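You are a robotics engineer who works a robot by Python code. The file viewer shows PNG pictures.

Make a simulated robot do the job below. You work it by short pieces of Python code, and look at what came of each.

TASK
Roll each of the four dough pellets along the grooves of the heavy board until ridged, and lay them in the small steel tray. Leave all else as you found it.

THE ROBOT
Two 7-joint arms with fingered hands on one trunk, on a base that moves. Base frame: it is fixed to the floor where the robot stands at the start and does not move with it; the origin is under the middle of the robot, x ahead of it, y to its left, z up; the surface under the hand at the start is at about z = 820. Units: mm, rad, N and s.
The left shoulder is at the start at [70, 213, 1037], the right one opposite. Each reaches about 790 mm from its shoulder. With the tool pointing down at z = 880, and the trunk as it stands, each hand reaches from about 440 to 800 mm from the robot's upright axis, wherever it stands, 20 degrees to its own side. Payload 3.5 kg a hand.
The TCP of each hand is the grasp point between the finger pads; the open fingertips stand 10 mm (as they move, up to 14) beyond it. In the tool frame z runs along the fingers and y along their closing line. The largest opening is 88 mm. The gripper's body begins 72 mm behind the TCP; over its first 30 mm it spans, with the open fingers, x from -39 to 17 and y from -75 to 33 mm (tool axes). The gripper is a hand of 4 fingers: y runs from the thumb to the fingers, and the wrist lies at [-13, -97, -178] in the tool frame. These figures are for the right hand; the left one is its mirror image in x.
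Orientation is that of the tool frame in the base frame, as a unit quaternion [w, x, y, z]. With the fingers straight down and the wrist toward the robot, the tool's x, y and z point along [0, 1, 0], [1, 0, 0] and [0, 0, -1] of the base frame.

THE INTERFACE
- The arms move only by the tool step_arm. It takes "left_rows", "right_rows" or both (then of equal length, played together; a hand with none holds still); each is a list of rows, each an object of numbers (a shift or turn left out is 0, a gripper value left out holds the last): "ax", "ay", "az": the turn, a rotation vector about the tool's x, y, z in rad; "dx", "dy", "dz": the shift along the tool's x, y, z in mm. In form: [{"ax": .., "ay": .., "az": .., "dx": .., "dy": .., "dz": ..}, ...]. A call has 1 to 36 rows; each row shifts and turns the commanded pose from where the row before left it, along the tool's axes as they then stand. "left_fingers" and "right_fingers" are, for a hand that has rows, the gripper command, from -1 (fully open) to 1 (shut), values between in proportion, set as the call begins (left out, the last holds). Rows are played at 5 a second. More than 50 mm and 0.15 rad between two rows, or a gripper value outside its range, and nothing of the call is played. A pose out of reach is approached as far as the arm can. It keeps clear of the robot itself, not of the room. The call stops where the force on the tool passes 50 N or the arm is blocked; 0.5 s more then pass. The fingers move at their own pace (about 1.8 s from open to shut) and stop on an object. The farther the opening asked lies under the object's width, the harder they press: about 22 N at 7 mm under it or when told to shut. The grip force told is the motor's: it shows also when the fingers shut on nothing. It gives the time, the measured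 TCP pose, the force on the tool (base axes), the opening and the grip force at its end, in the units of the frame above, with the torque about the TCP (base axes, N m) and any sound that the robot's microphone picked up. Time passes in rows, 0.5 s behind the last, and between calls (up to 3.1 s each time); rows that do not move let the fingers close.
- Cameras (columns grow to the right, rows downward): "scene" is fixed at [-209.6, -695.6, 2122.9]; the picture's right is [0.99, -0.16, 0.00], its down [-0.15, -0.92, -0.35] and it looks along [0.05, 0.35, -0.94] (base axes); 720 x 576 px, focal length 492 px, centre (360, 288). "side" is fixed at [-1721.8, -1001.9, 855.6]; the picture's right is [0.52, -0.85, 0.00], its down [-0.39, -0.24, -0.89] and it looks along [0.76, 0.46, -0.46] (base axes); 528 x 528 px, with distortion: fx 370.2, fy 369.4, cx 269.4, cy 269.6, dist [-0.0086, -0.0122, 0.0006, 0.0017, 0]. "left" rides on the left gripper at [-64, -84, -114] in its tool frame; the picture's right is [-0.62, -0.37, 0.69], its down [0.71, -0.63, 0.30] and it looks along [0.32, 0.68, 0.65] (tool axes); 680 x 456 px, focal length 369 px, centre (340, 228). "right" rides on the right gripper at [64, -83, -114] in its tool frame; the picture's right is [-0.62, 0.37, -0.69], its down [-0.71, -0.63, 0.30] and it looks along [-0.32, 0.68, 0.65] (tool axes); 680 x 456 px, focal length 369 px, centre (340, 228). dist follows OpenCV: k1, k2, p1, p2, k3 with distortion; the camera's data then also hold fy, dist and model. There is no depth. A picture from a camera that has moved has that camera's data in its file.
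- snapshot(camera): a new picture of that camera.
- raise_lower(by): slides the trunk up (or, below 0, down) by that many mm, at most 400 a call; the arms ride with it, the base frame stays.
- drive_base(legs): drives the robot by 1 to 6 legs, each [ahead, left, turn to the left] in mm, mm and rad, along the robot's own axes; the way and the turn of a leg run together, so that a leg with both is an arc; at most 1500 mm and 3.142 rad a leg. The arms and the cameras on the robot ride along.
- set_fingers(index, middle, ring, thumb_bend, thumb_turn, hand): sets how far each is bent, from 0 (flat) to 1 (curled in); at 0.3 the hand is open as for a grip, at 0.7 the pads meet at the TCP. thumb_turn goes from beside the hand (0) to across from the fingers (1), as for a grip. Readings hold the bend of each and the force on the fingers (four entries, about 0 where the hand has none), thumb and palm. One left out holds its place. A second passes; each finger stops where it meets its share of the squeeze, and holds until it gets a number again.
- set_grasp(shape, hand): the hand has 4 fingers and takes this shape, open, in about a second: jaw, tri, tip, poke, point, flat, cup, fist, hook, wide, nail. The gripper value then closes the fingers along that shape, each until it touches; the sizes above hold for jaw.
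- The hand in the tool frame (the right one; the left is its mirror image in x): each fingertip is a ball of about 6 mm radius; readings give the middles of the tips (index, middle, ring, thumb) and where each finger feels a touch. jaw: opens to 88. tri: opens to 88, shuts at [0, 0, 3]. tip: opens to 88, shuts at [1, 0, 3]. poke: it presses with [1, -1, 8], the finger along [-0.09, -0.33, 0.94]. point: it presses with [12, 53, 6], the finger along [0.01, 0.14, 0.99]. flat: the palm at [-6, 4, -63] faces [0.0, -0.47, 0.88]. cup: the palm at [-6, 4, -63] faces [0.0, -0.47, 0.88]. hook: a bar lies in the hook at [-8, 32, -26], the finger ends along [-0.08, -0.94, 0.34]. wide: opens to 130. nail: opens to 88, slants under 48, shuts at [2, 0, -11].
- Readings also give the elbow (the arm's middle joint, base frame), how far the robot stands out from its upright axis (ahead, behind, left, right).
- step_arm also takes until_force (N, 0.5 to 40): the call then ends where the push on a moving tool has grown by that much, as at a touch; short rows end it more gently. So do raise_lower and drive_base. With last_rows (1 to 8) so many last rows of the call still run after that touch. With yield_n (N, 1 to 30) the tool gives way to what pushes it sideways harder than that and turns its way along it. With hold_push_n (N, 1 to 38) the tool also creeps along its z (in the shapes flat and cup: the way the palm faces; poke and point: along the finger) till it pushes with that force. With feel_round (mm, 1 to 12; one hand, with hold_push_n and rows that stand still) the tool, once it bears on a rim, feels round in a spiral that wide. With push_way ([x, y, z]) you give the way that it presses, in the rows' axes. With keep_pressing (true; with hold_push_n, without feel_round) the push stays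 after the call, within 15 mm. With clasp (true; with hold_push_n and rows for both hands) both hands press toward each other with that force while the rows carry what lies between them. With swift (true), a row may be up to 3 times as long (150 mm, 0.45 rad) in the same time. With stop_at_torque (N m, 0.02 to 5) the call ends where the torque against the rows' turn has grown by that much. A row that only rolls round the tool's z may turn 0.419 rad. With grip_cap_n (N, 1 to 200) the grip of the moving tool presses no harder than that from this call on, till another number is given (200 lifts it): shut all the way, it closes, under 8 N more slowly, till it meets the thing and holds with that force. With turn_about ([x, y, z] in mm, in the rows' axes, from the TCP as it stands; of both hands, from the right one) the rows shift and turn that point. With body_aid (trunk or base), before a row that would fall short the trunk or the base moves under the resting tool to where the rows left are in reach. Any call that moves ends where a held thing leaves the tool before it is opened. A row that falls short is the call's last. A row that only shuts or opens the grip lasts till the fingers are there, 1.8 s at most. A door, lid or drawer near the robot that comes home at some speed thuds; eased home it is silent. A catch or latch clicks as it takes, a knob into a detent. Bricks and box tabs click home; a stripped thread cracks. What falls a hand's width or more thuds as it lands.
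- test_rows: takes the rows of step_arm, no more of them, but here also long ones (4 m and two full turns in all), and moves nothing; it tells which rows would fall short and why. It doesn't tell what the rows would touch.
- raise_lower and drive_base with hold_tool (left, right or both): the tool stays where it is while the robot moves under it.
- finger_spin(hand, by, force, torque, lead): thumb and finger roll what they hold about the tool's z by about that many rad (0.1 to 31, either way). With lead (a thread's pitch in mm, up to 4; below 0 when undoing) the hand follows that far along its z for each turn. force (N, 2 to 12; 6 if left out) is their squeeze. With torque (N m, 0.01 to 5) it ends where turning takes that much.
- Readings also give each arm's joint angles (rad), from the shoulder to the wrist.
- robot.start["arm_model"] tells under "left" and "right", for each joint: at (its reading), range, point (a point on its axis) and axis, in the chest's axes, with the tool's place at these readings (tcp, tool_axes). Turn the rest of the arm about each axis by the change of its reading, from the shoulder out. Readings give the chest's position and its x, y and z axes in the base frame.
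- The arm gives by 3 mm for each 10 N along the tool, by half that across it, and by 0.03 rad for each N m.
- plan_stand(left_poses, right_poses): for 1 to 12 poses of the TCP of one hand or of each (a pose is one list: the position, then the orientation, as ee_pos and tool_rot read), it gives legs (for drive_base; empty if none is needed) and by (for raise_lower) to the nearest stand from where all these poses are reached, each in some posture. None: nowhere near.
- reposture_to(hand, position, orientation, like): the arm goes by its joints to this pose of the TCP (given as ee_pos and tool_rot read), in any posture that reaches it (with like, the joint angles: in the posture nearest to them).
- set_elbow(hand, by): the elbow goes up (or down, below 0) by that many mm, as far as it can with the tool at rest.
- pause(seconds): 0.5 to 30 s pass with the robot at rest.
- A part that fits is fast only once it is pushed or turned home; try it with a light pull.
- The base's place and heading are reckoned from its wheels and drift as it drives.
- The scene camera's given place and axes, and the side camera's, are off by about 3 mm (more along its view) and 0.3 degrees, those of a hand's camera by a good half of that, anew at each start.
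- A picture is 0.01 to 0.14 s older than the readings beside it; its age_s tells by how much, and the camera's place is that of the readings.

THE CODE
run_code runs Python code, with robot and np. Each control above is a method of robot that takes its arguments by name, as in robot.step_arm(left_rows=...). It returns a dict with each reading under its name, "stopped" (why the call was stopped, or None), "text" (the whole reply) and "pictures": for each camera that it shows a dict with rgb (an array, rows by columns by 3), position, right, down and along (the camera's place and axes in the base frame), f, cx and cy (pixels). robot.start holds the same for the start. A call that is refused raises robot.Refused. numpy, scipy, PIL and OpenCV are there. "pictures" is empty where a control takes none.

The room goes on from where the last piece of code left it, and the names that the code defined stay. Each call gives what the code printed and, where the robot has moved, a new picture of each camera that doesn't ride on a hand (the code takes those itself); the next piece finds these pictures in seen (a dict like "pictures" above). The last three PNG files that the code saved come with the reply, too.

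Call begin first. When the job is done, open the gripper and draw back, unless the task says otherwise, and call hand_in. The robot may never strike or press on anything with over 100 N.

Request:
begin()

```text
The code runs in /workdir/runs/start0.
time: 0.0
left_ee_pos: [537.3, 161.7, 1007.2]
left_tool_rot: [0.0, 0.707, 0.708, -0.001]
left_wrist_force: [-0.3, 0.6, 0.0]
left_wrist_torque: [-0.02, -0.04, 0.0]
left_gripper_width: 87.8
left_grasp_force: 0.1
left_shape: jaw
left_bend: [0.3, 0.3, 0.3, 0.3, 0.97]
left_finger forces: [0.0, 0.0, 0.0, 0.1, 0.0, 0.2]
left_fingertips: [[-5.5, 48.8, 1.2], [8.7, 49.6, 3.3], [22.8, 49.8, 0.2], [0.1, -50.0, 1.4]]
left_joint angles: [2.8, 0.218, 0.417, 1.836, 0.494, -0.337, -0.112]
left_elbow: [193.7, 263.1, 1303.1]
right_ee_pos: [473.7, -175.4, 943.7]
right_tool_rot: [0.0, 0.706, 0.708, 0.0]
right_wrist_force: [-0.6, 0.0, -0.3]
right_wrist_torque: [0.01, -0.01, 0.0]
right_gripper_width: 87.6
right_grasp_force: 0.0
right_shape: jaw
right_bend: [0.3, 0.3, 0.3, 0.3, 0.97]
right_finger forces: [0.1, 0.0, 0.0, 0.0, 0.0, 0.0]
right_fingertips: [[5.2, 49.0, 2.3], [-8.9, 49.6, 3.1], [-22.8, 49.6, 0.3], [0.5, -49.7, 1.0]]
right_joint angles: [2.806, 0.398, 0.496, 2.194, 0.625, -0.049, -0.059]
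right_elbow: [187.5, -314.3, 1290.0]
trunk travel left (down, up): [-600.0, 240.0]
robot x, y, heading: [-2.3, -0.0, -0.005]
stands out: [602.0, 265.0, 329.0, 385.0]
chest position: [1.0, -0.8, 1038.9]
chest axes: [[1.0, 0.0, -0.0013], [0.0, 1.0, 0.0001], [0.0013, -0.0001, 1.0]]
at 0 s; pictures: scene, side
```

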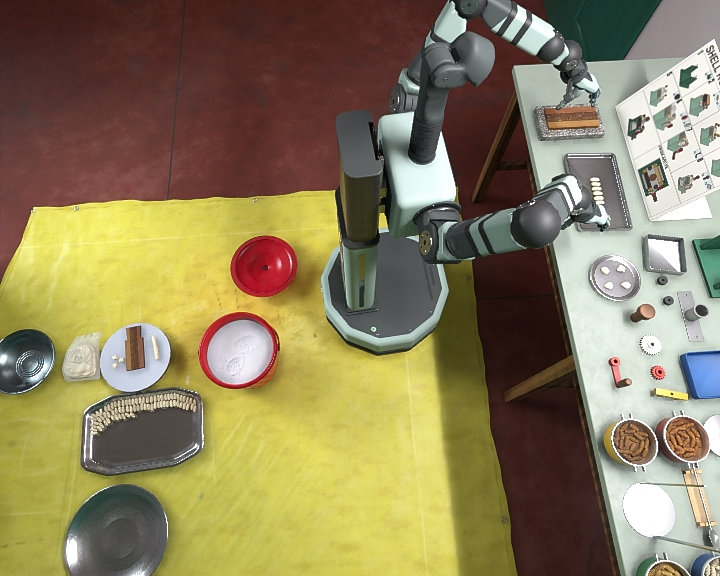

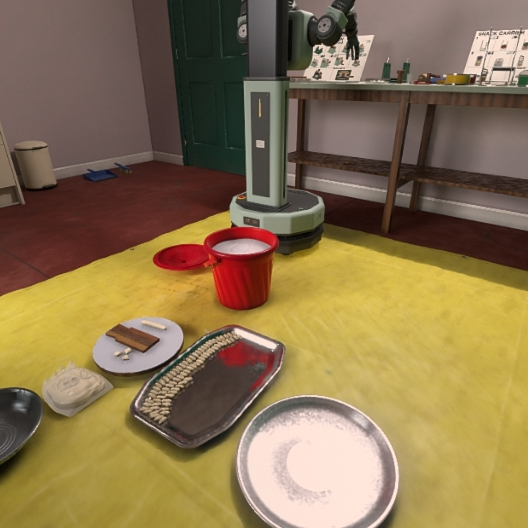

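```python
from PIL import Image
import json
print(robot.start.keys())
for c in ['left','right']:
    r=robot.snapshot(camera=c)
    p=r['pictures'][c]
    print({k:v for k,v in p.items() if k!='rgb'})
    Image.fromarray(p['rgb']).resize((1360,912),Image.LANCZOS).save(f'{c}.png')
s=robot.start['pictures']['scene']
print({k:v for k,v in s.items() if k!='rgb'})
Image.fromarray(s['rgb'][60:340,500:720]).resize((880,1120),Image.LANCZOS).save('sc.png')
print(robot.start['arm_model'])
```

```text
dict_keys(['stopped', 'text', 'time', 'left_ee_pos', 'left_tool_rot', 'left_wrist_force', 'left_wrist_torque', 'left_gripper_width', 'left_grasp_force', 'left_shape', 'left_bend', 'left_finger forces', 'left_fingertips', 'left_joint angles', 'left_elbow', 'right_ee_pos', 'right_tool_rot', 'right_wrist_force', 'right_wrist_torque', 'right_gripper_width', 'right_grasp_force', 'right_shape', 'right_bend', 'right_finger forces', 'right_fingertips', 'right_joint angles', 'right_elbow', 'trunk travel left (down, up)', 'robot x, y, heading', 'stands out', 'chest position', 'chest axes', 'pictures', 'arm_model'])
{'position': array([ 455.4,   97.9, 1122.4]), 'right': array([-0.3686, -0.6201, -0.6926]), 'down': array([-0.6309,  0.714 , -0.3036]), 'along': array([ 0.6828,  0.325 , -0.6544]), 'f': 369.2, 'cx': 340.0, 'cy': 228.0, 'age_s': 0.018}
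{'position': array([ 390.2, -110.8, 1056.7]), 'right': array([ 0.3687, -0.62  ,  0.6926]), 'down': array([-0.6301, -0.7144, -0.3041]), 'along': array([ 0.6834, -0.3243, -0.6541]), 'f': 369.2, 'cx': 340.0, 'cy': 228.0, 'age_s': 0.028}
{'position': array([-209.6, -695.6, 2122.9]), 'right': array([ 0.9878, -0.1557,  0.    ]), 'down': array([-0.1458, -0.9245, -0.3521]), 'along': array([ 0.0548,  0.3478, -0.936 ]), 'f': 491.5, 'cx': 360.0, 'cy': 288.0, 'age_s': 0.082}
{'left': {'at': [2.79951, 0.21852, 0.41661, 1.83591, 0.4934, -0.3372, -0.11222], 'range': [[-1.15192, 2.96706], [-0.40143, 2.56563], [-2.56563, 2.56563], [0.03491, 2.51327], [-1.46608, 1.46608], [-2.00713, 2.00713], [-3.00197, 3.00197]], 'point': [[68.6, 145.5, -1.9], [68.6, 213.0, -2.0], [97.5, 232.2, 79.5], [190.7, 265.6, 263.1], [378.2, 171.6, 186.0], [438.3, 174.2, 145.9], [471.5, 174.2, 102.0]], 'axis': [[0.0, -1.0, 0.0001], [-0.9425, 0.0, 0.3342], [-0.3263, -0.2169, -0.92], [0.3151, 0.8927, -0.3222], [0.5484, 0.1058, 0.8295], [0.0894, -0.9937, 0.0676], [-0.6032, 0.0, 0.7976]], 'slides': [False, False, False, False, False, False, False], 'tcp': [535.5, 161.6, -31.8], 'tool_axes': [[-0.0001, 1.0, -0.0001], [1.0, 0.0001, 0.0017], [0.0017, -0.0001, -1.0]]}, 'right': {'at': [2.80666, 0.39828, 0.49532, 2.19336, 0.62553, -0.04939, -0.05934], 'range': [[-1.15192, 2.96706], [-0.40143, 2.56563], [-2.56563, 2.56563], [0.03491, 2.51327], [-1.46608, 1.46608], [-2.00713, 2.00713], [-3.00197, 3.00197]], 'point': [[68.6, -145.3, -1.9], [68.6, -212.8, -1.9], [95.3, -247.1, 75.2], [183.5, -314.5, 251.8], [327.1, -187.3, 137.3], [373.6, -187.5, 81.9], [406.8, -187.5, 38.0]], 'axis': [[0.0, -1.0, 0.0001], [0.9449, 0.0, -0.3274], [0.3018, -0.3877, 0.871], [-0.3373, 0.811, 0.4779], [-0.7651, 0.0596, -0.6411], [-0.0477, -0.9982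, -0.0359], [0.6036, -0.0001, -0.7973]], 'slides': [False, False, False, False, False, False, False], 'tcp': [470.8, -174.9, -95.7], 'tool_axes': [[0.0004, 1.0, 0.0002], [1.0, -0.0004, 0.0022], [0.0022, 0.0002, -1.0]]}}
at 0 s; pictures: left.png, right.png, sc.png
```

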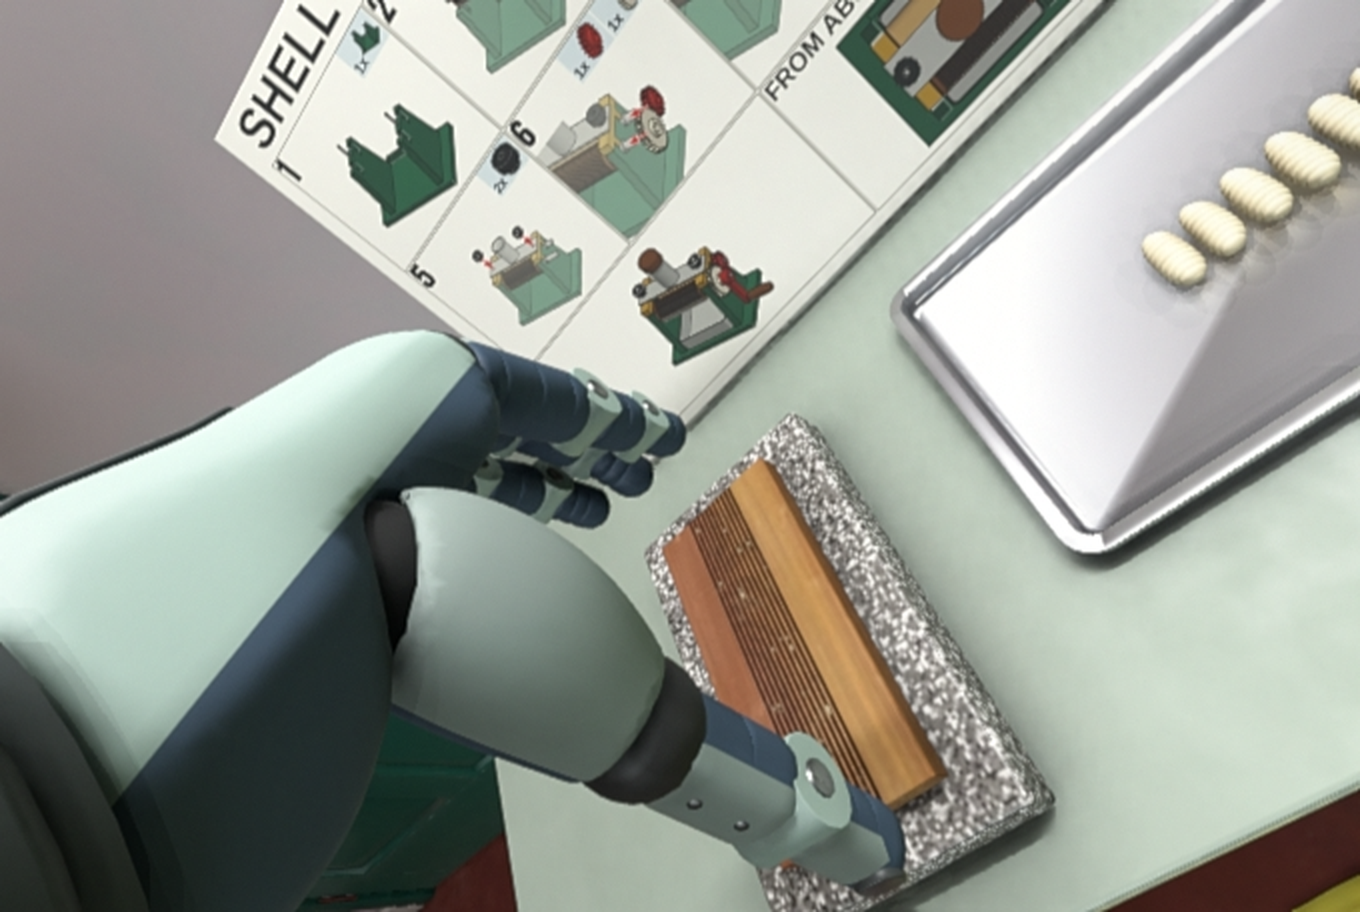

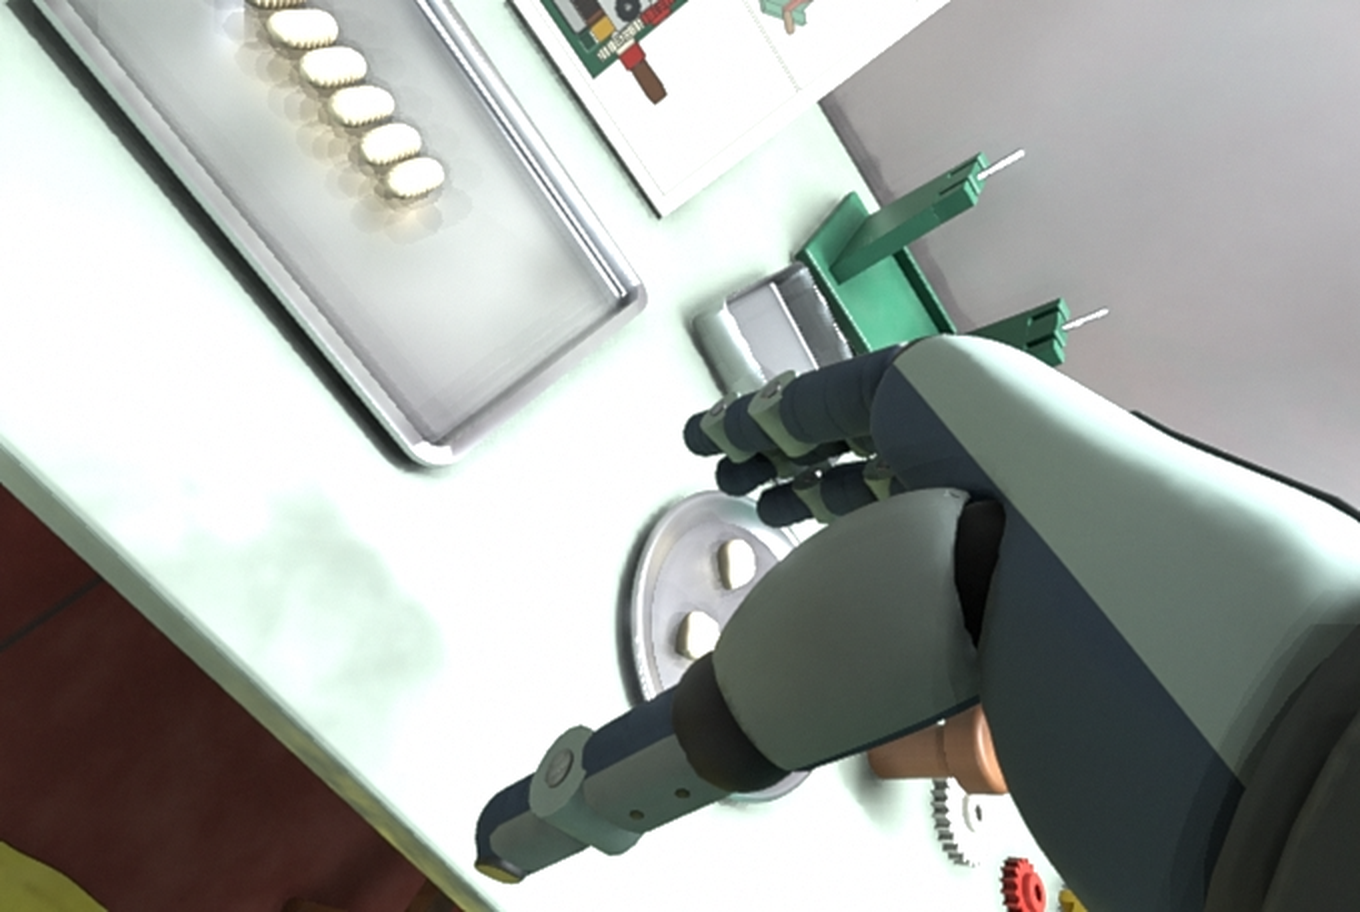

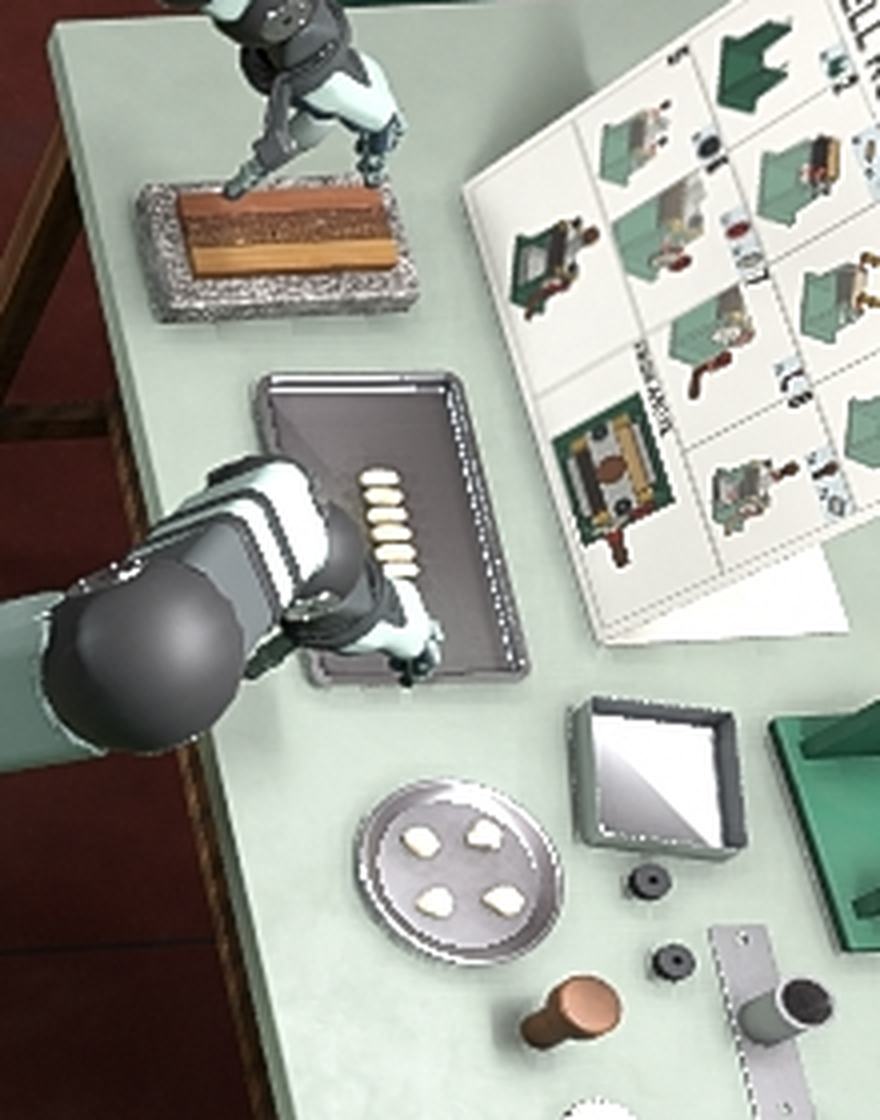

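```python
from scipy.spatial.transform import Rotation as Rot
import cv2
def ray(p,u,v):
    d=np.array(p['along'])+np.array(p['right'])*(u-p['cx'])/p['f']+np.array(p['down'])*(v-p['cy'])/p['f']
    return np.array(p['position'],float),d/np.linalg.norm(d)
def onz(p,u,v,z):
    o,d=ray(p,u,v); return o+d*(z-o[2])/d[2]
def proj(p,X):
    d=np.array(X,float)-np.array(p['position']); z=d@np.array(p['along'])
    return np.array([p['cx']+p['f']*(d@np.array(p['right']))/z,p['cy']+p['f']*(d@np.array(p['down']))/z])
def tri(obs):
    A=np.zeros((3,3));b=np.zeros(3)
    for p,u,v in obs:
        o,d=ray(p,u,v);M=np.eye(3)-np.outer(d,d);A+=M;b+=M@o
    X=np.linalg.solve(A,b)
    return X,[np.round(proj(p,X)-[u,v],1) for p,u,v in obs]
def ortho(p,x0,x1,y0,y1,z,s=4,name=None,grid=20):
    # top view: up = +x, left = +y
    H=int((x1-x0)*s);W=int((y1-y0)*s)
    xs=x1-(np.arange(H)+.5)/s; ys=y1-(np.arange(W)+.5)/s
    X,Y=np.meshgrid(xs,ys,indexing='ij')
    D=np.stack([X,Y,np.full_like(X,z)],-1)-np.array(p['position'])
    zz=D@np.array(p['along'])
    U=p['cx']+p['f']*(D@np.array(p['right']))/zz-0.5; V=p['cy']+p['f']*(D@np.array(p['down']))/zz-0.5
    U[zz<=0]=-10
    im=cv2.remap(np.ascontiguousarray(p['rgb']),U.astype(np.float32),V.astype(np.float32),cv2.INTER_CUBIC)
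    if grid:
        for x in np.arange(np.ceil(x0/grid)*grid,x1,grid):
            r=int((x1-x)*s); cv2.line(im,(0,r),(12,r),(255,0,0),1); cv2.putText(im,str(int(x)),(14,r+4),0,0.4,(255,0,0),1)
            for y in np.arange(np.ceil(y0/grid)*grid,y1,grid):
                cv2.circle(im,(int((y1-y)*s),r),1,(255,0,0),-1)
        for y in np.arange(np.ceil(y0/grid)*grid,y1,grid):
            c=int((y1-y)*s); cv2.line(im,(c,0),(c,12),(255,0,0),1); cv2.putText(im,str(int(y)),(c-12,24),0,0.4,(255,0,0),1)
    if name: Image.fromarray(im).save(name)
    return im
S0=robot.start['pictures']['scene']
L0=robot.snapshot(camera='left')['pictures']['left']
R0=robot.snapshot(camera='right')['pictures']['right']
ortho(S0,350,900,-550,350,820,s=1.5,name='a.png',grid=50)
ortho(L0,380,700,-100,320,820,s=3,name='b.png')
ortho(R0,380,750,-450,50,820,s=2.5,name='c.png')
```

```text
at 0 s; pictures: a.png, b.png, c.png
```

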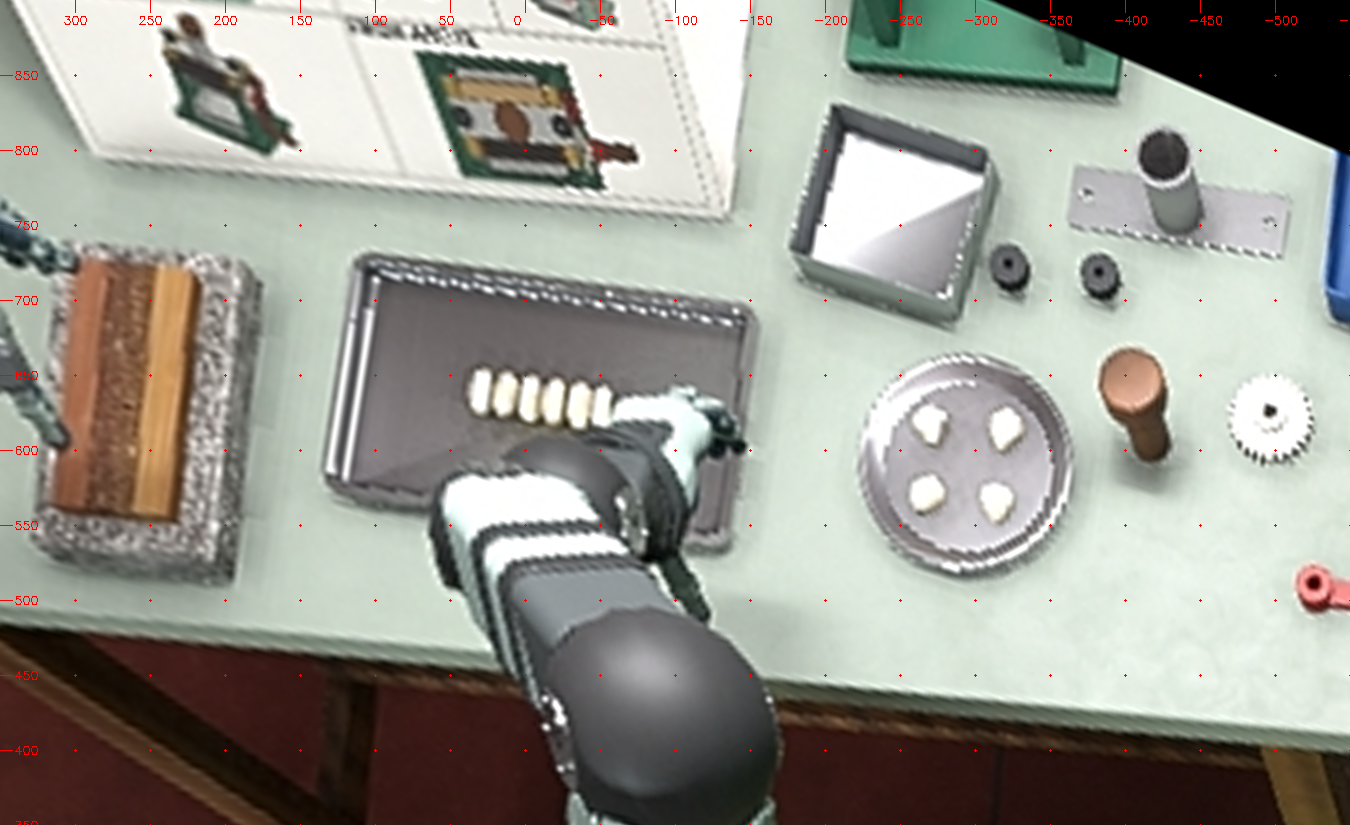

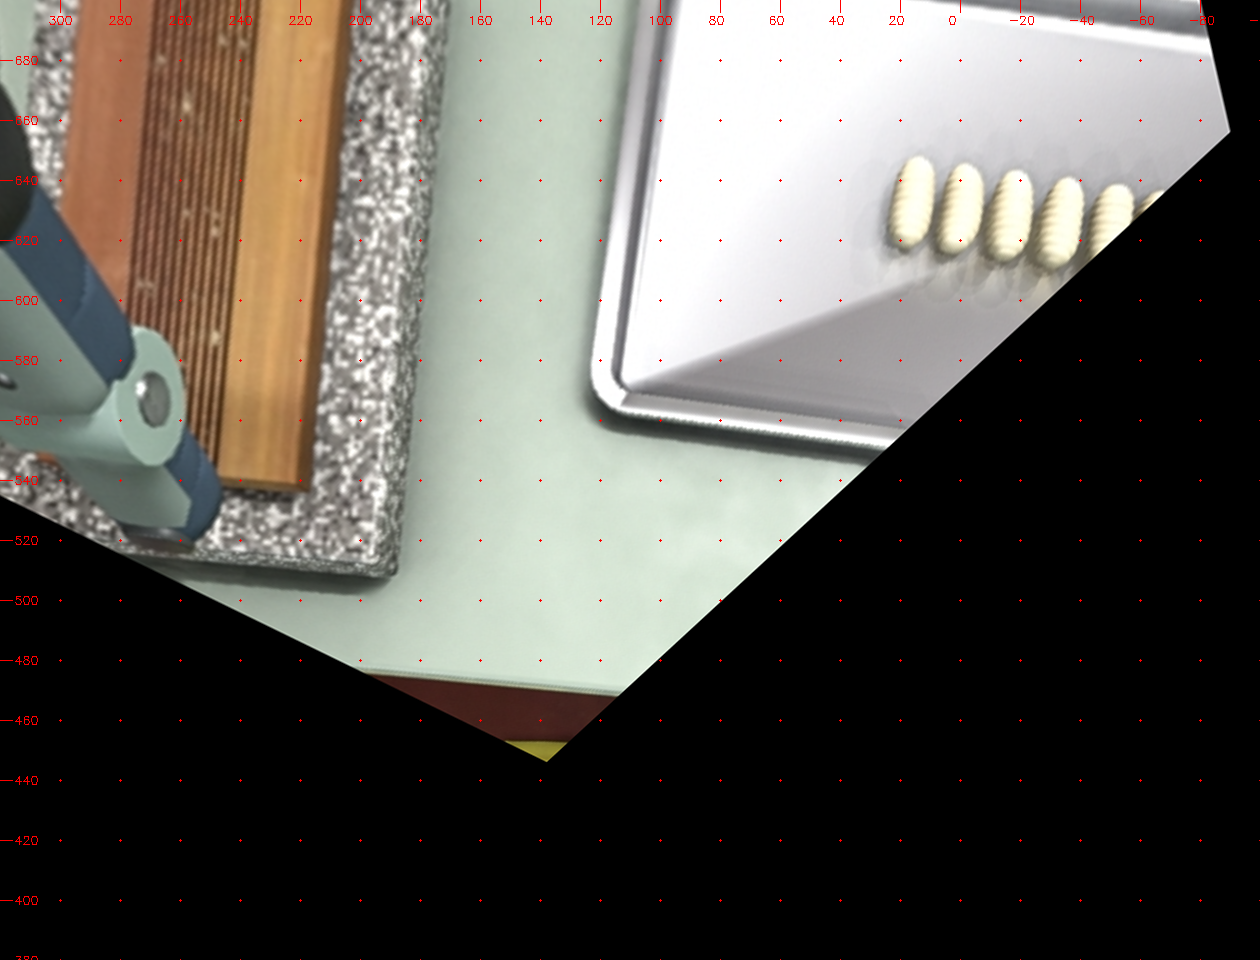

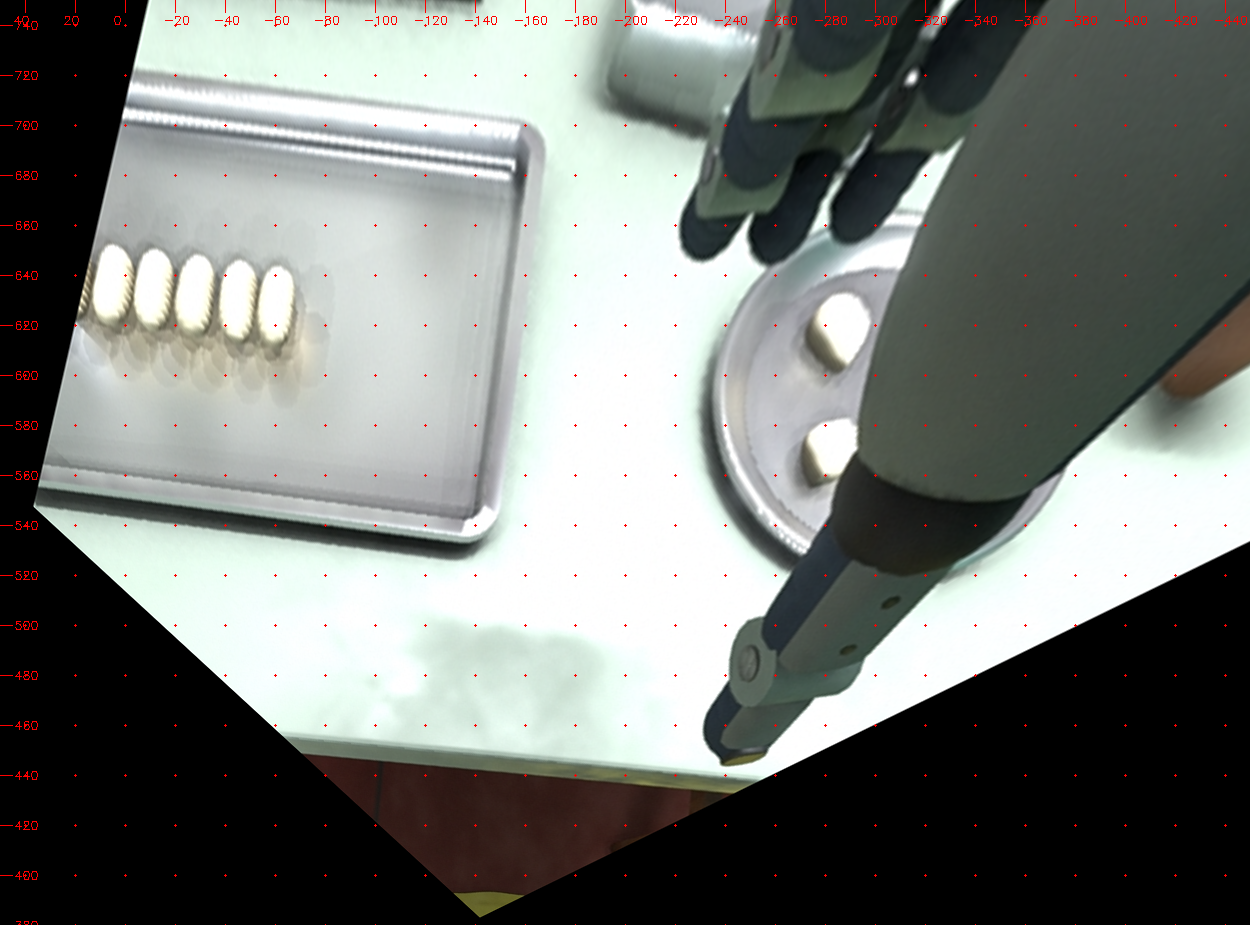

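```python
st=dict(robot.start)
def upd(r):
    global st
    for k,v in r.items():
        if k!='pictures': st[k]=v
    return r
def Rm(q): return Rot.from_quat([q[1],q[2],q[3],q[0]]).as_matrix()
def Q(R):
    q=Rot.from_matrix(R).as_quat(); return [float(q[3]),float(q[0]),float(q[1]),float(q[2])]
def pose(h): return np.array(st[h+'_ee_pos'],float),Rm(st[h+'_tool_rot'])
RD=np.array([[0,1,0],[1,0,0],[0,0,-1]],float).T
def Rz(a): return Rot.from_euler('z',a,degrees=True).as_matrix()
def Ry(a): return Rot.from_euler('y',a,degrees=True).as_matrix()
def Rx(a): return Rot.from_euler('x',a,degrees=True).as_matrix()
def mkrows(p0,R0,p1,R1,step=35,astep=0.11,n=None):
    rv=Rot.from_matrix(R0.T@R1).as_rotvec()
    if n is None: n=int(max(1,np.ceil(np.linalg.norm(p1-p0)/step),np.ceil(np.linalg.norm(rv)/astep)))
    rows=[];R=R0.copy()
    for i in range(n):
        d=R.T@((p1-p0)/n); a=rv/n
        rows.append(dict(dx=float(d[0]),dy=float(d[1]),dz=float(d[2]),ax=float(a[0]),ay=float(a[1]),az=float(a[2])))
        R=R@Rot.from_rotvec(a).as_matrix()
    return rows
def show(h,r=None):
    print(h,'t',st['time'],'pos',st[h+'_ee_pos'],'F',st[h+'_wrist_force'],'w',st[h+'_gripper_width'],'g',st[h+'_grasp_force'],'ff',st[h+'_finger forces'],'stop',st.get('stopped'))
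def move(h,p=None,R=None,step=35,astep=0.11,n=None,fingers=None,quiet=False,**kw):
    p0,R0=pose(h)
    p=p0 if p is None else np.array(p,float); R=R0 if R is None else R
    rows=mkrows(p0,R0,p,R,step,astep,n)
    for i in range(0,len(rows),36):
        a={h+'_rows':rows[i:i+36]}
        if fingers is not None: a[h+'_fingers']=fingers
        r=upd(robot.step_arm(**a,**kw))
        if r['stopped']: break
    if not quiet:
        show(h)
        p1,R1=pose(h); print('   err',np.round(p1-p,1),round(np.degrees(np.linalg.norm(Rot.from_matrix(R1.T@R).as_rotvec())),2))
    return r
def test(h,p,R):
    p0,R0=pose(h)
    r=robot.test_rows(**{h+'_rows':mkrows(p0,R0,np.array(p,float),R,step=60,astep=0.2)})
    print(r['text'])
def snap(c,name=None,s=2):
    r=robot.snapshot(camera=c);p=r['pictures'][c]
    if name: Image.fromarray(p['rgb']).resize((p['rgb'].shape[1]*s,p['rgb'].shape[0]*s),Image.LANCZOS).save(name)
    return p
def crop(p,X,half=60,s=8,name=None):
    u,v=proj(p,X); u=int(round(u));v=int(round(v))
    im=Image.fromarray(p['rgb']).crop((u-half,v-half,u+half,v+half)).resize((2*half*s,2*half*s),Image.BICUBIC)
    if name: im.save(name)
    return im,(u-half,v-half)
test('left',[600,255,930],RD)
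test('right',[570,-280,920],RD)
test('right',[620,255,880],Rz(40)@RD)
test('right',[560,250,880],Rz(40)@RD)
test('left',[600,-290,860],Rz(-40)@RD)
```

```text
every row is in reach
left fingertips at the last pose, as now bent (base frame): [[649.0, 250.0, 928.0], [650.0, 264.0, 927.0], [650.0, 278.0, 930.0], [550.0, 255.0, 929.0]]
every row is in reach
right fingertips at the last pose, as now bent (base frame): [[617.0, -275.0, 918.0], [618.0, -289.0, 917.0], [618.0, -303.0, 920.0], [518.0, -280.0, 919.0]]
right hand would fall short: row 6, 7, 8 (row 6: the arm would meet the other arm; short by 31.0 mm and 0.052 rad; no clear posture reaches the last pose from here; it does with the base 71.0 mm ahead and 71.0 to the left and the trunk moved by 150.0; with body_aid the robot looks for a place from which the rows are in reach)
right fingertips at the last pose, as now bent (base frame): [[655.0, 290.0, 878.0], [664.0, 280.0, 877.0], [673.0, 269.0, 880.0], [582.0, 223.0, 879.0]]
right hand would fall short: row 6, 7, 8 (row 6: the arm would meet the other arm; short by 26.0 mm and 0.035 rad; no clear posture reaches the last pose from here; it does with the base 71.0 mm ahead and 71.0 to the left; it does with the tool turned by [0.524, -0.052, 0.0] rad about the base axes; with body_aid the robot looks for a place from which the rows are in reach)
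right fingertips at the last pose, as now bent (base frame): [[595.0, 285.0, 878.0], [604.0, 275.0, 877.0], [613.0, 264.0, 880.0], [522.0, 218.0, 878.0]]
left hand would fall short: row 6, 7, 8 (row 6: the arm would meet the robot's body; short by 10.0 mm and 0.017 rad; no clear posture reaches the last pose from here; it does with the base 0.0 mm ahead and -200.0 to the left; with body_aid the robot looks for a place from which the rows are in reach)
left fingertips at the last pose, as now bent (base frame): [[634.0, -325.0, 858.0], [644.0, -315.0, 857.0], [653.0, -305.0, 860.0], [561.0, -258.0, 859.0]]
at 0 s; pictures: scene, side
```

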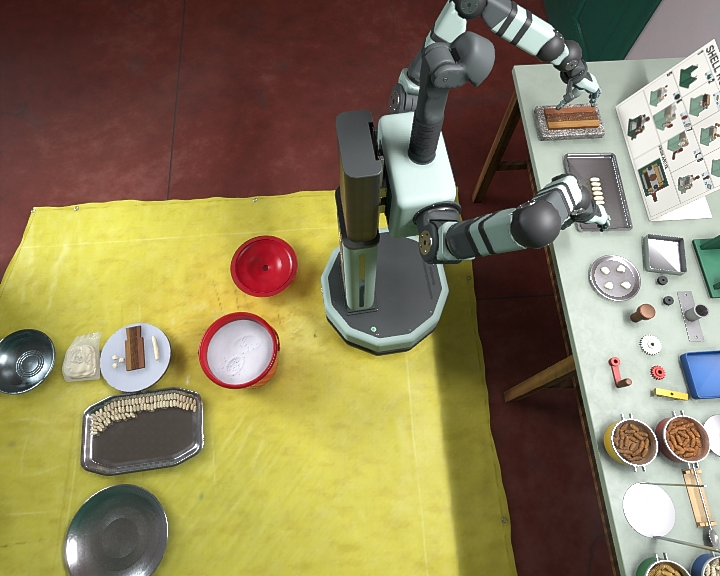

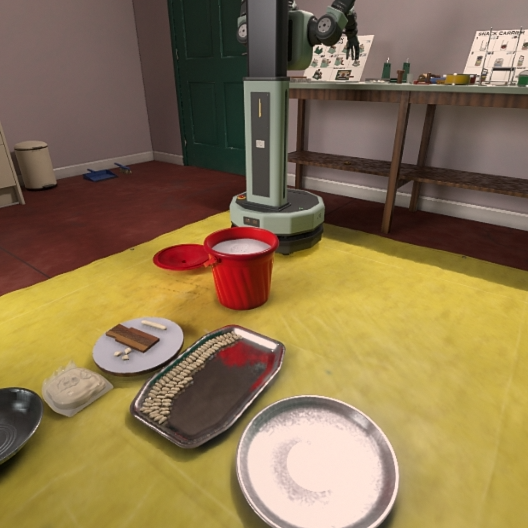

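```python
move('right',[520,-330,935],RD)
R1=snap('right','r1.png')
move('left',[540,280,940],RD)
L1=snap('left','l1.png')
```

```text
right t 2.1 pos [517.8, -327.3, 933.9] F [0.2, 0.2, 0.5] w 87.6 g 0.1 ff [0.0, 0.0, 0.0, 0.0, 0.0, 0.0] stop None
   err [-2.2  2.7 -1.1] 0.2
left t 4.1 pos [539.6, 282.0, 940.2] F [0.2, 0.4, 0.3] w 87.8 g 0.1 ff [0.0, 0.1, 0.1, 0.1, 0.0, 0.0] stop None
   err [-0.4  2.   0.2] 0.14
at 4 s; pictures: scene, side, r1.png, l1.png
```

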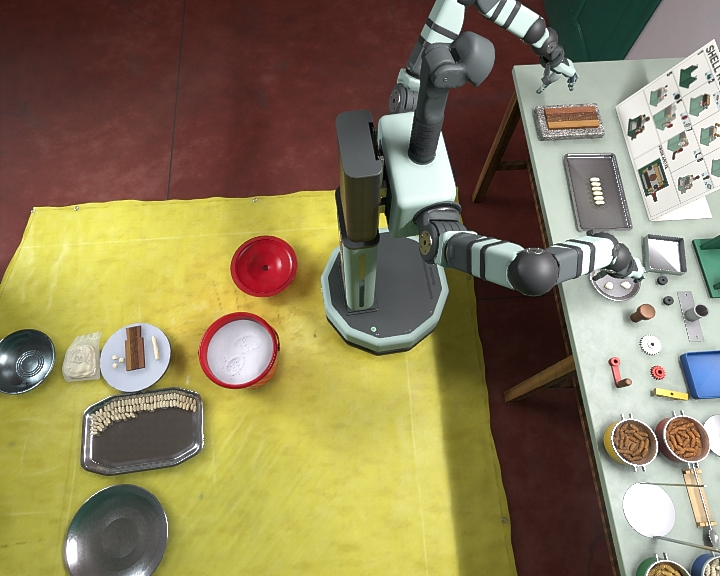

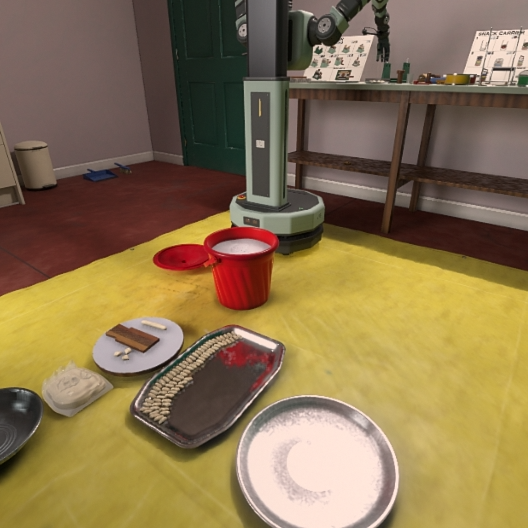

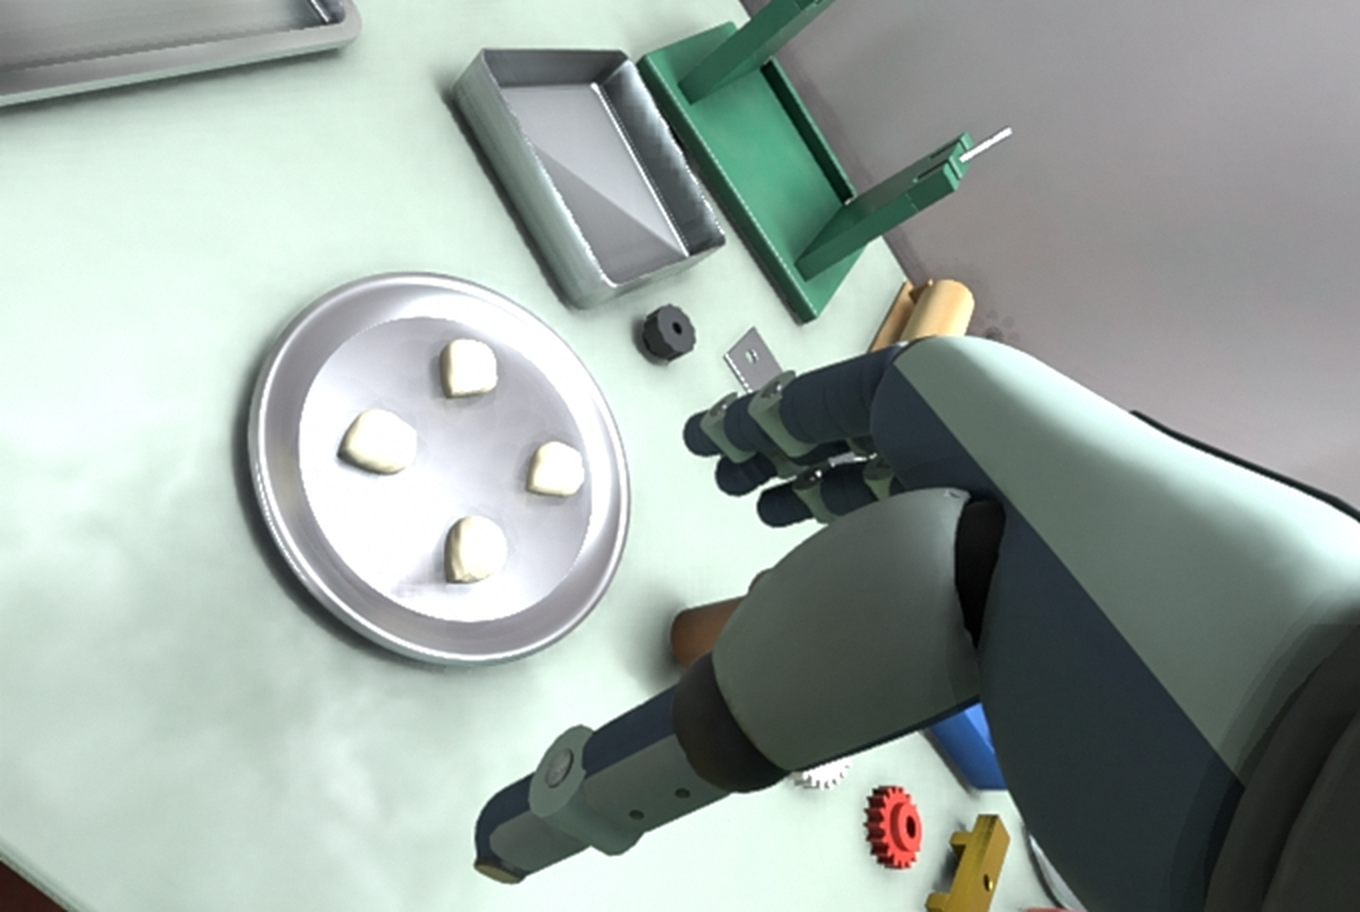

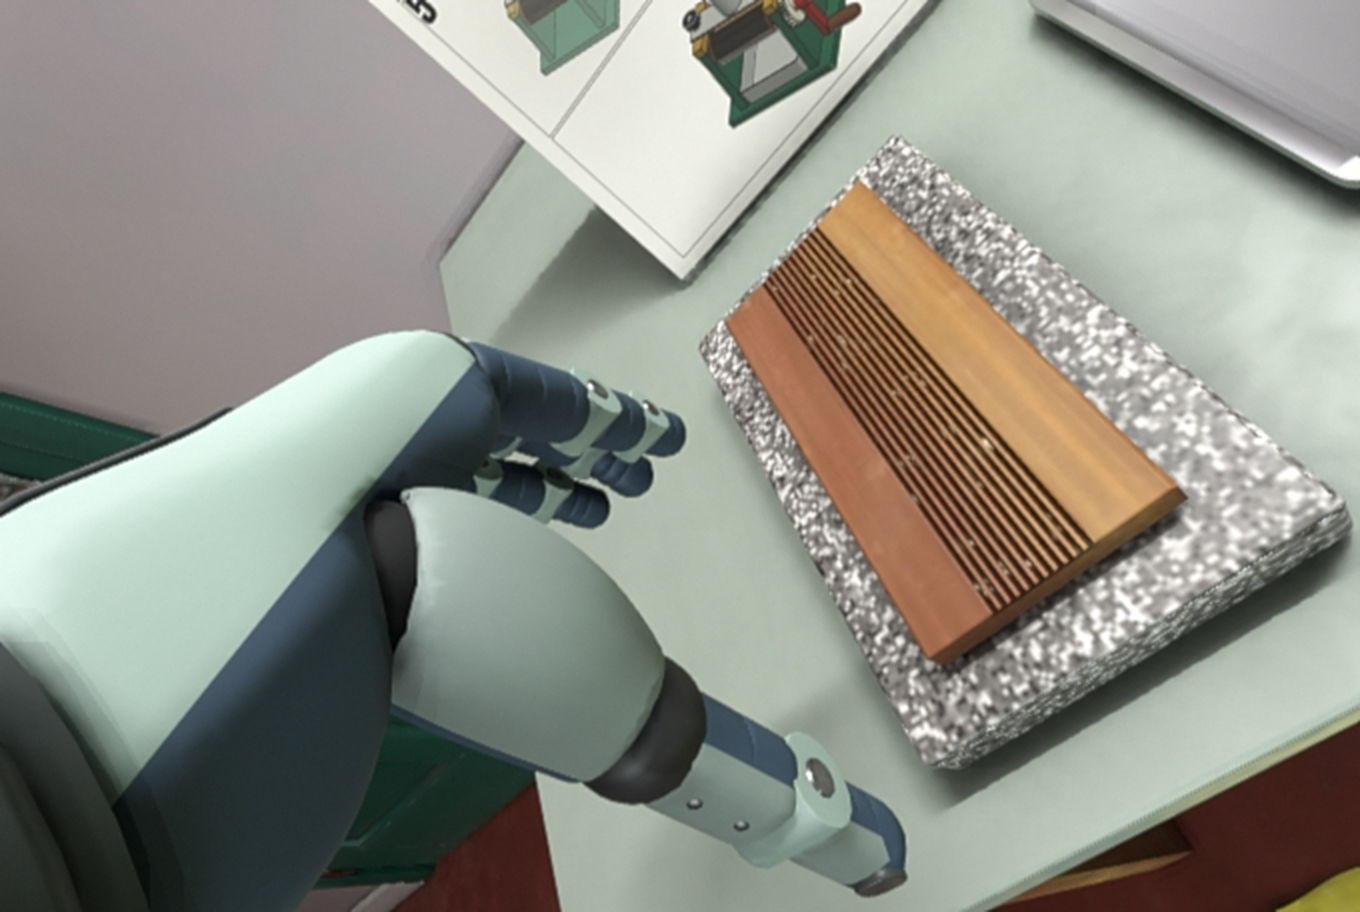

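```python
# board top corners: L0 and L1 (2x coordinates)
c={'farR':((765,459),(859,181)),'farL':((664,546),(726,322)),'nearR':((946,773),(1186,495)),'gfarR':((729,488),(817,227)),'gfarL':((688,523),(763,284))}
for k,(a,b) in c.items():
    print(k,*tri([(L0,a[0]/2,a[1]/2),(L1,b[0]/2,b[1]/2)]))
print(tri([(R0,737/2,565/2),(R1,468/2,367/2)]))
print(tri([(R0,699/2,636/2),(R1,379/2,441/2)]))
ortho(L1,490,740,150,330,850,s=4,name='a.png',grid=10)
ortho(R1,520,670,-380,-230,830,s=6,name='b.png',grid=10)
crop(R1,[590,-303,828],half=80,s=7,name='c.png')
```

```text
farR [685.81560858 190.66514965 857.68638627] [array([-0.7, -0.2]), array([0.9, 0.2])]
farL [696.22591911 264.78907031 856.45837936] [array([0.4, 0.1]), array([-0.5, -0.2])]
nearR [528.30967752 205.1480335  850.24494122] [array([0.7, 0.6]), array([-1.1, -0.7])]
gfarR [686.61736517 213.19497245 860.00623903] [array([0.7, 0.2]), array([-0.9, -0.3])]
gfarL [690.88791887 242.9853297  859.57594387] [array([1.1, 0.3]), array([-1.4, -0.5])]
(array([ 609.30053612, -279.48989887,  828.89123885]), [array([ 0.3, -0.5]), array([-0.4,  0.6])])
(array([ 564.14557975, -276.79348009,  827.44428845]), [array([-0. ,  0.1]), array([ 0.1, -0.1])])
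at 4 s; pictures: a.png, b.png, c.png
```

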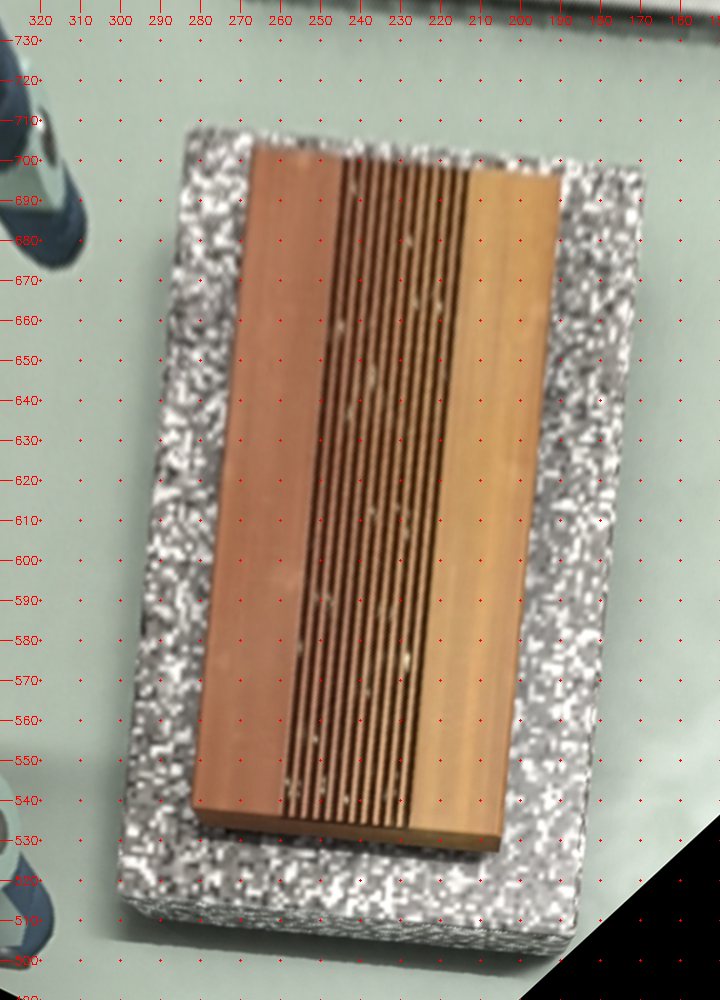

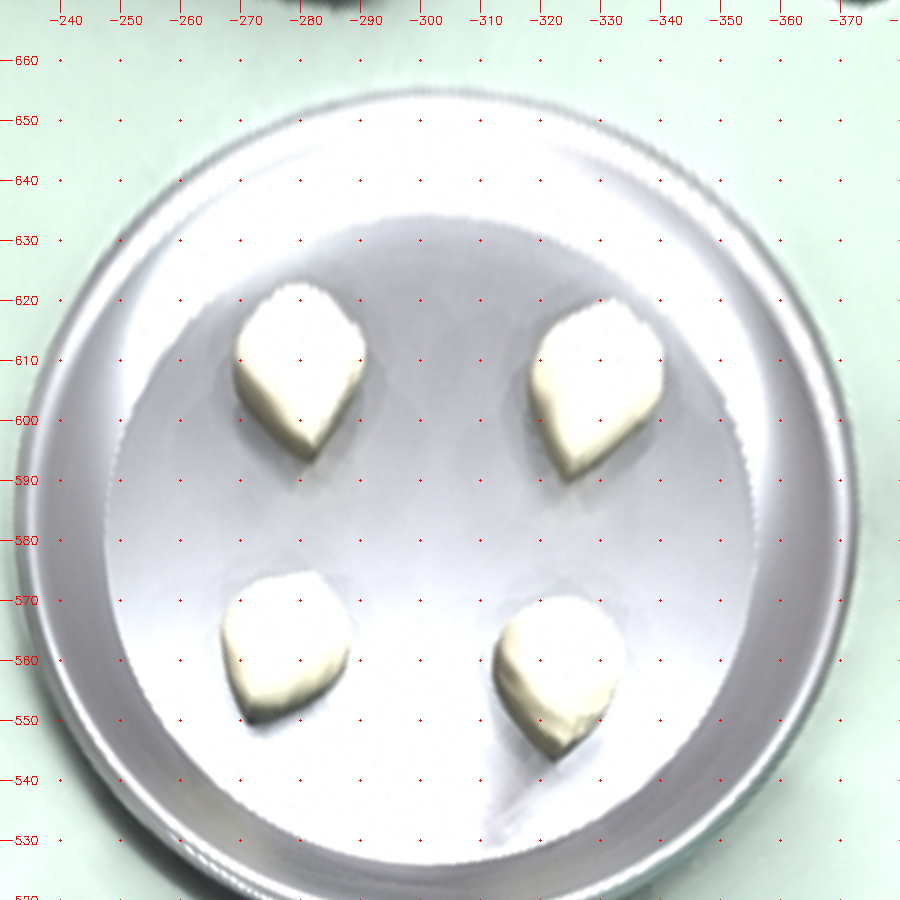

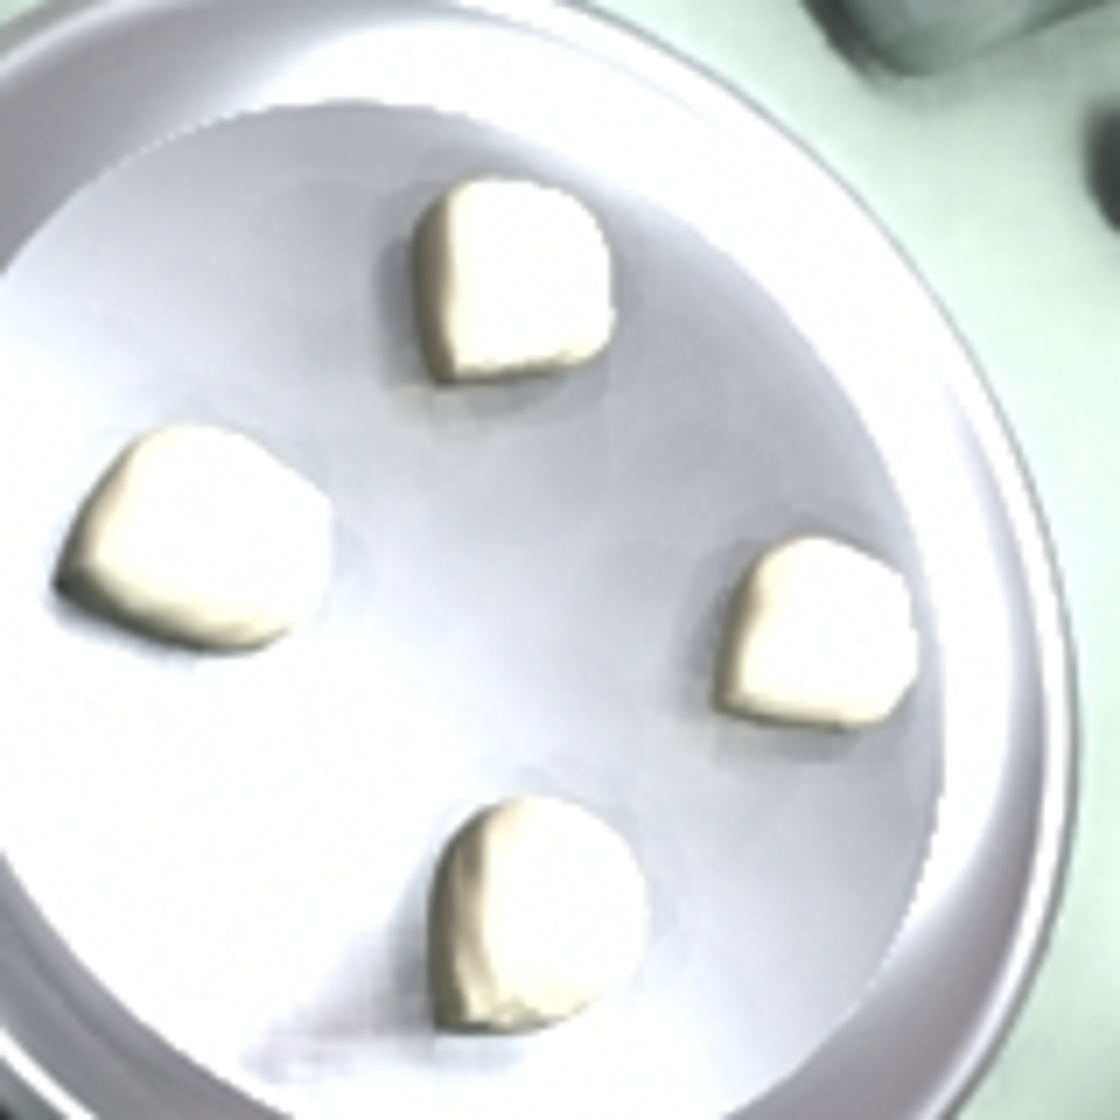

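```python
r=upd(robot.set_grasp(shape='tip',hand='right')); print(r['text'])
move('right',[560,-290,900],Rz(-45)@RD)
R2=snap('right','r2.png')
crop(R2,[590,-303,828],half=100,s=6,name='c.png')
```

```text
time: 5.0
left_ee_pos: [540.0, 281.7, 940.1]
left_tool_rot: [0.0, 0.707, 0.708, -0.001]
left_wrist_force: [0.9, 1.0, 0.9]
left_wrist_torque: [-0.01, 0.03, -0.05]
left_gripper_width: 87.8
left_grasp_force: 0.1
left_shape: jaw
left_bend: [0.3, 0.3, 0.3, 0.3, 0.97]
left_finger forces: [0.0, 0.1, 0.1, 0.0, 0.0, 0.1]
left_fingertips: [[-5.5, 48.8, 1.2], [8.7, 49.6, 3.3], [22.8, 49.8, 0.2], [0.1, -50.0, 1.4]]
left_joint angles: [2.745, 0.459, 0.162, 1.894, 0.374, -0.171, -0.389]
left_elbow: [199.1, 338.2, 1273.7]
right_ee_pos: [517.9, -326.9, 934.3]
right_tool_rot: [0.0, 0.706, 0.708, -0.001]
right_wrist_force: [-0.2, 0.3, -0.3]
right_wrist_torque: [0.01, -0.03, -0.05]
right_gripper_width: 88.0
right_grasp_force: 0.0
right_shape: tip
right_bend: [0.31, 0.92, 0.92, 0.33, 0.97]
right_finger forces: [0.0, 0.0, 0.0, 0.0, 0.0, 0.0]
right_fingertips: [[0.8, 48.5, 2.0], [-6.8, -3.7, -37.7], [-20.6, -5.9, -42.0], [0.5, -49.7, 1.0]]
right_joint angles: [2.812, 0.677, 0.169, 1.93, 0.513, -0.143, -0.578]
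right_elbow: [171.4, -393.8, 1249.7]
trunk travel left (down, up): [-600.0, 240.0]
robot x, y, heading: [-2.3, -0.0, -0.005]
stands out: [604.0, 265.0, 408.0, 468.0]
chest position: [1.1, -0.9, 1038.9]
chest axes: [[1.0, 0.0, -0.0014], [0.0, 1.0, 0.0002], [0.0014, -0.0002, 1.0]]
right t 7.1 pos [560.7, -291.0, 898.8] F [-0.2, -0.5, 0.6] w 88.0 g 0.2 ff [0.0, 0.1, 0.0, 0.0, 0.0, 0.1] stop None
   err [ 0.7 -1.  -1.2] 0.51
at 7 s; pictures: scene, side, r2.png, c.png
```

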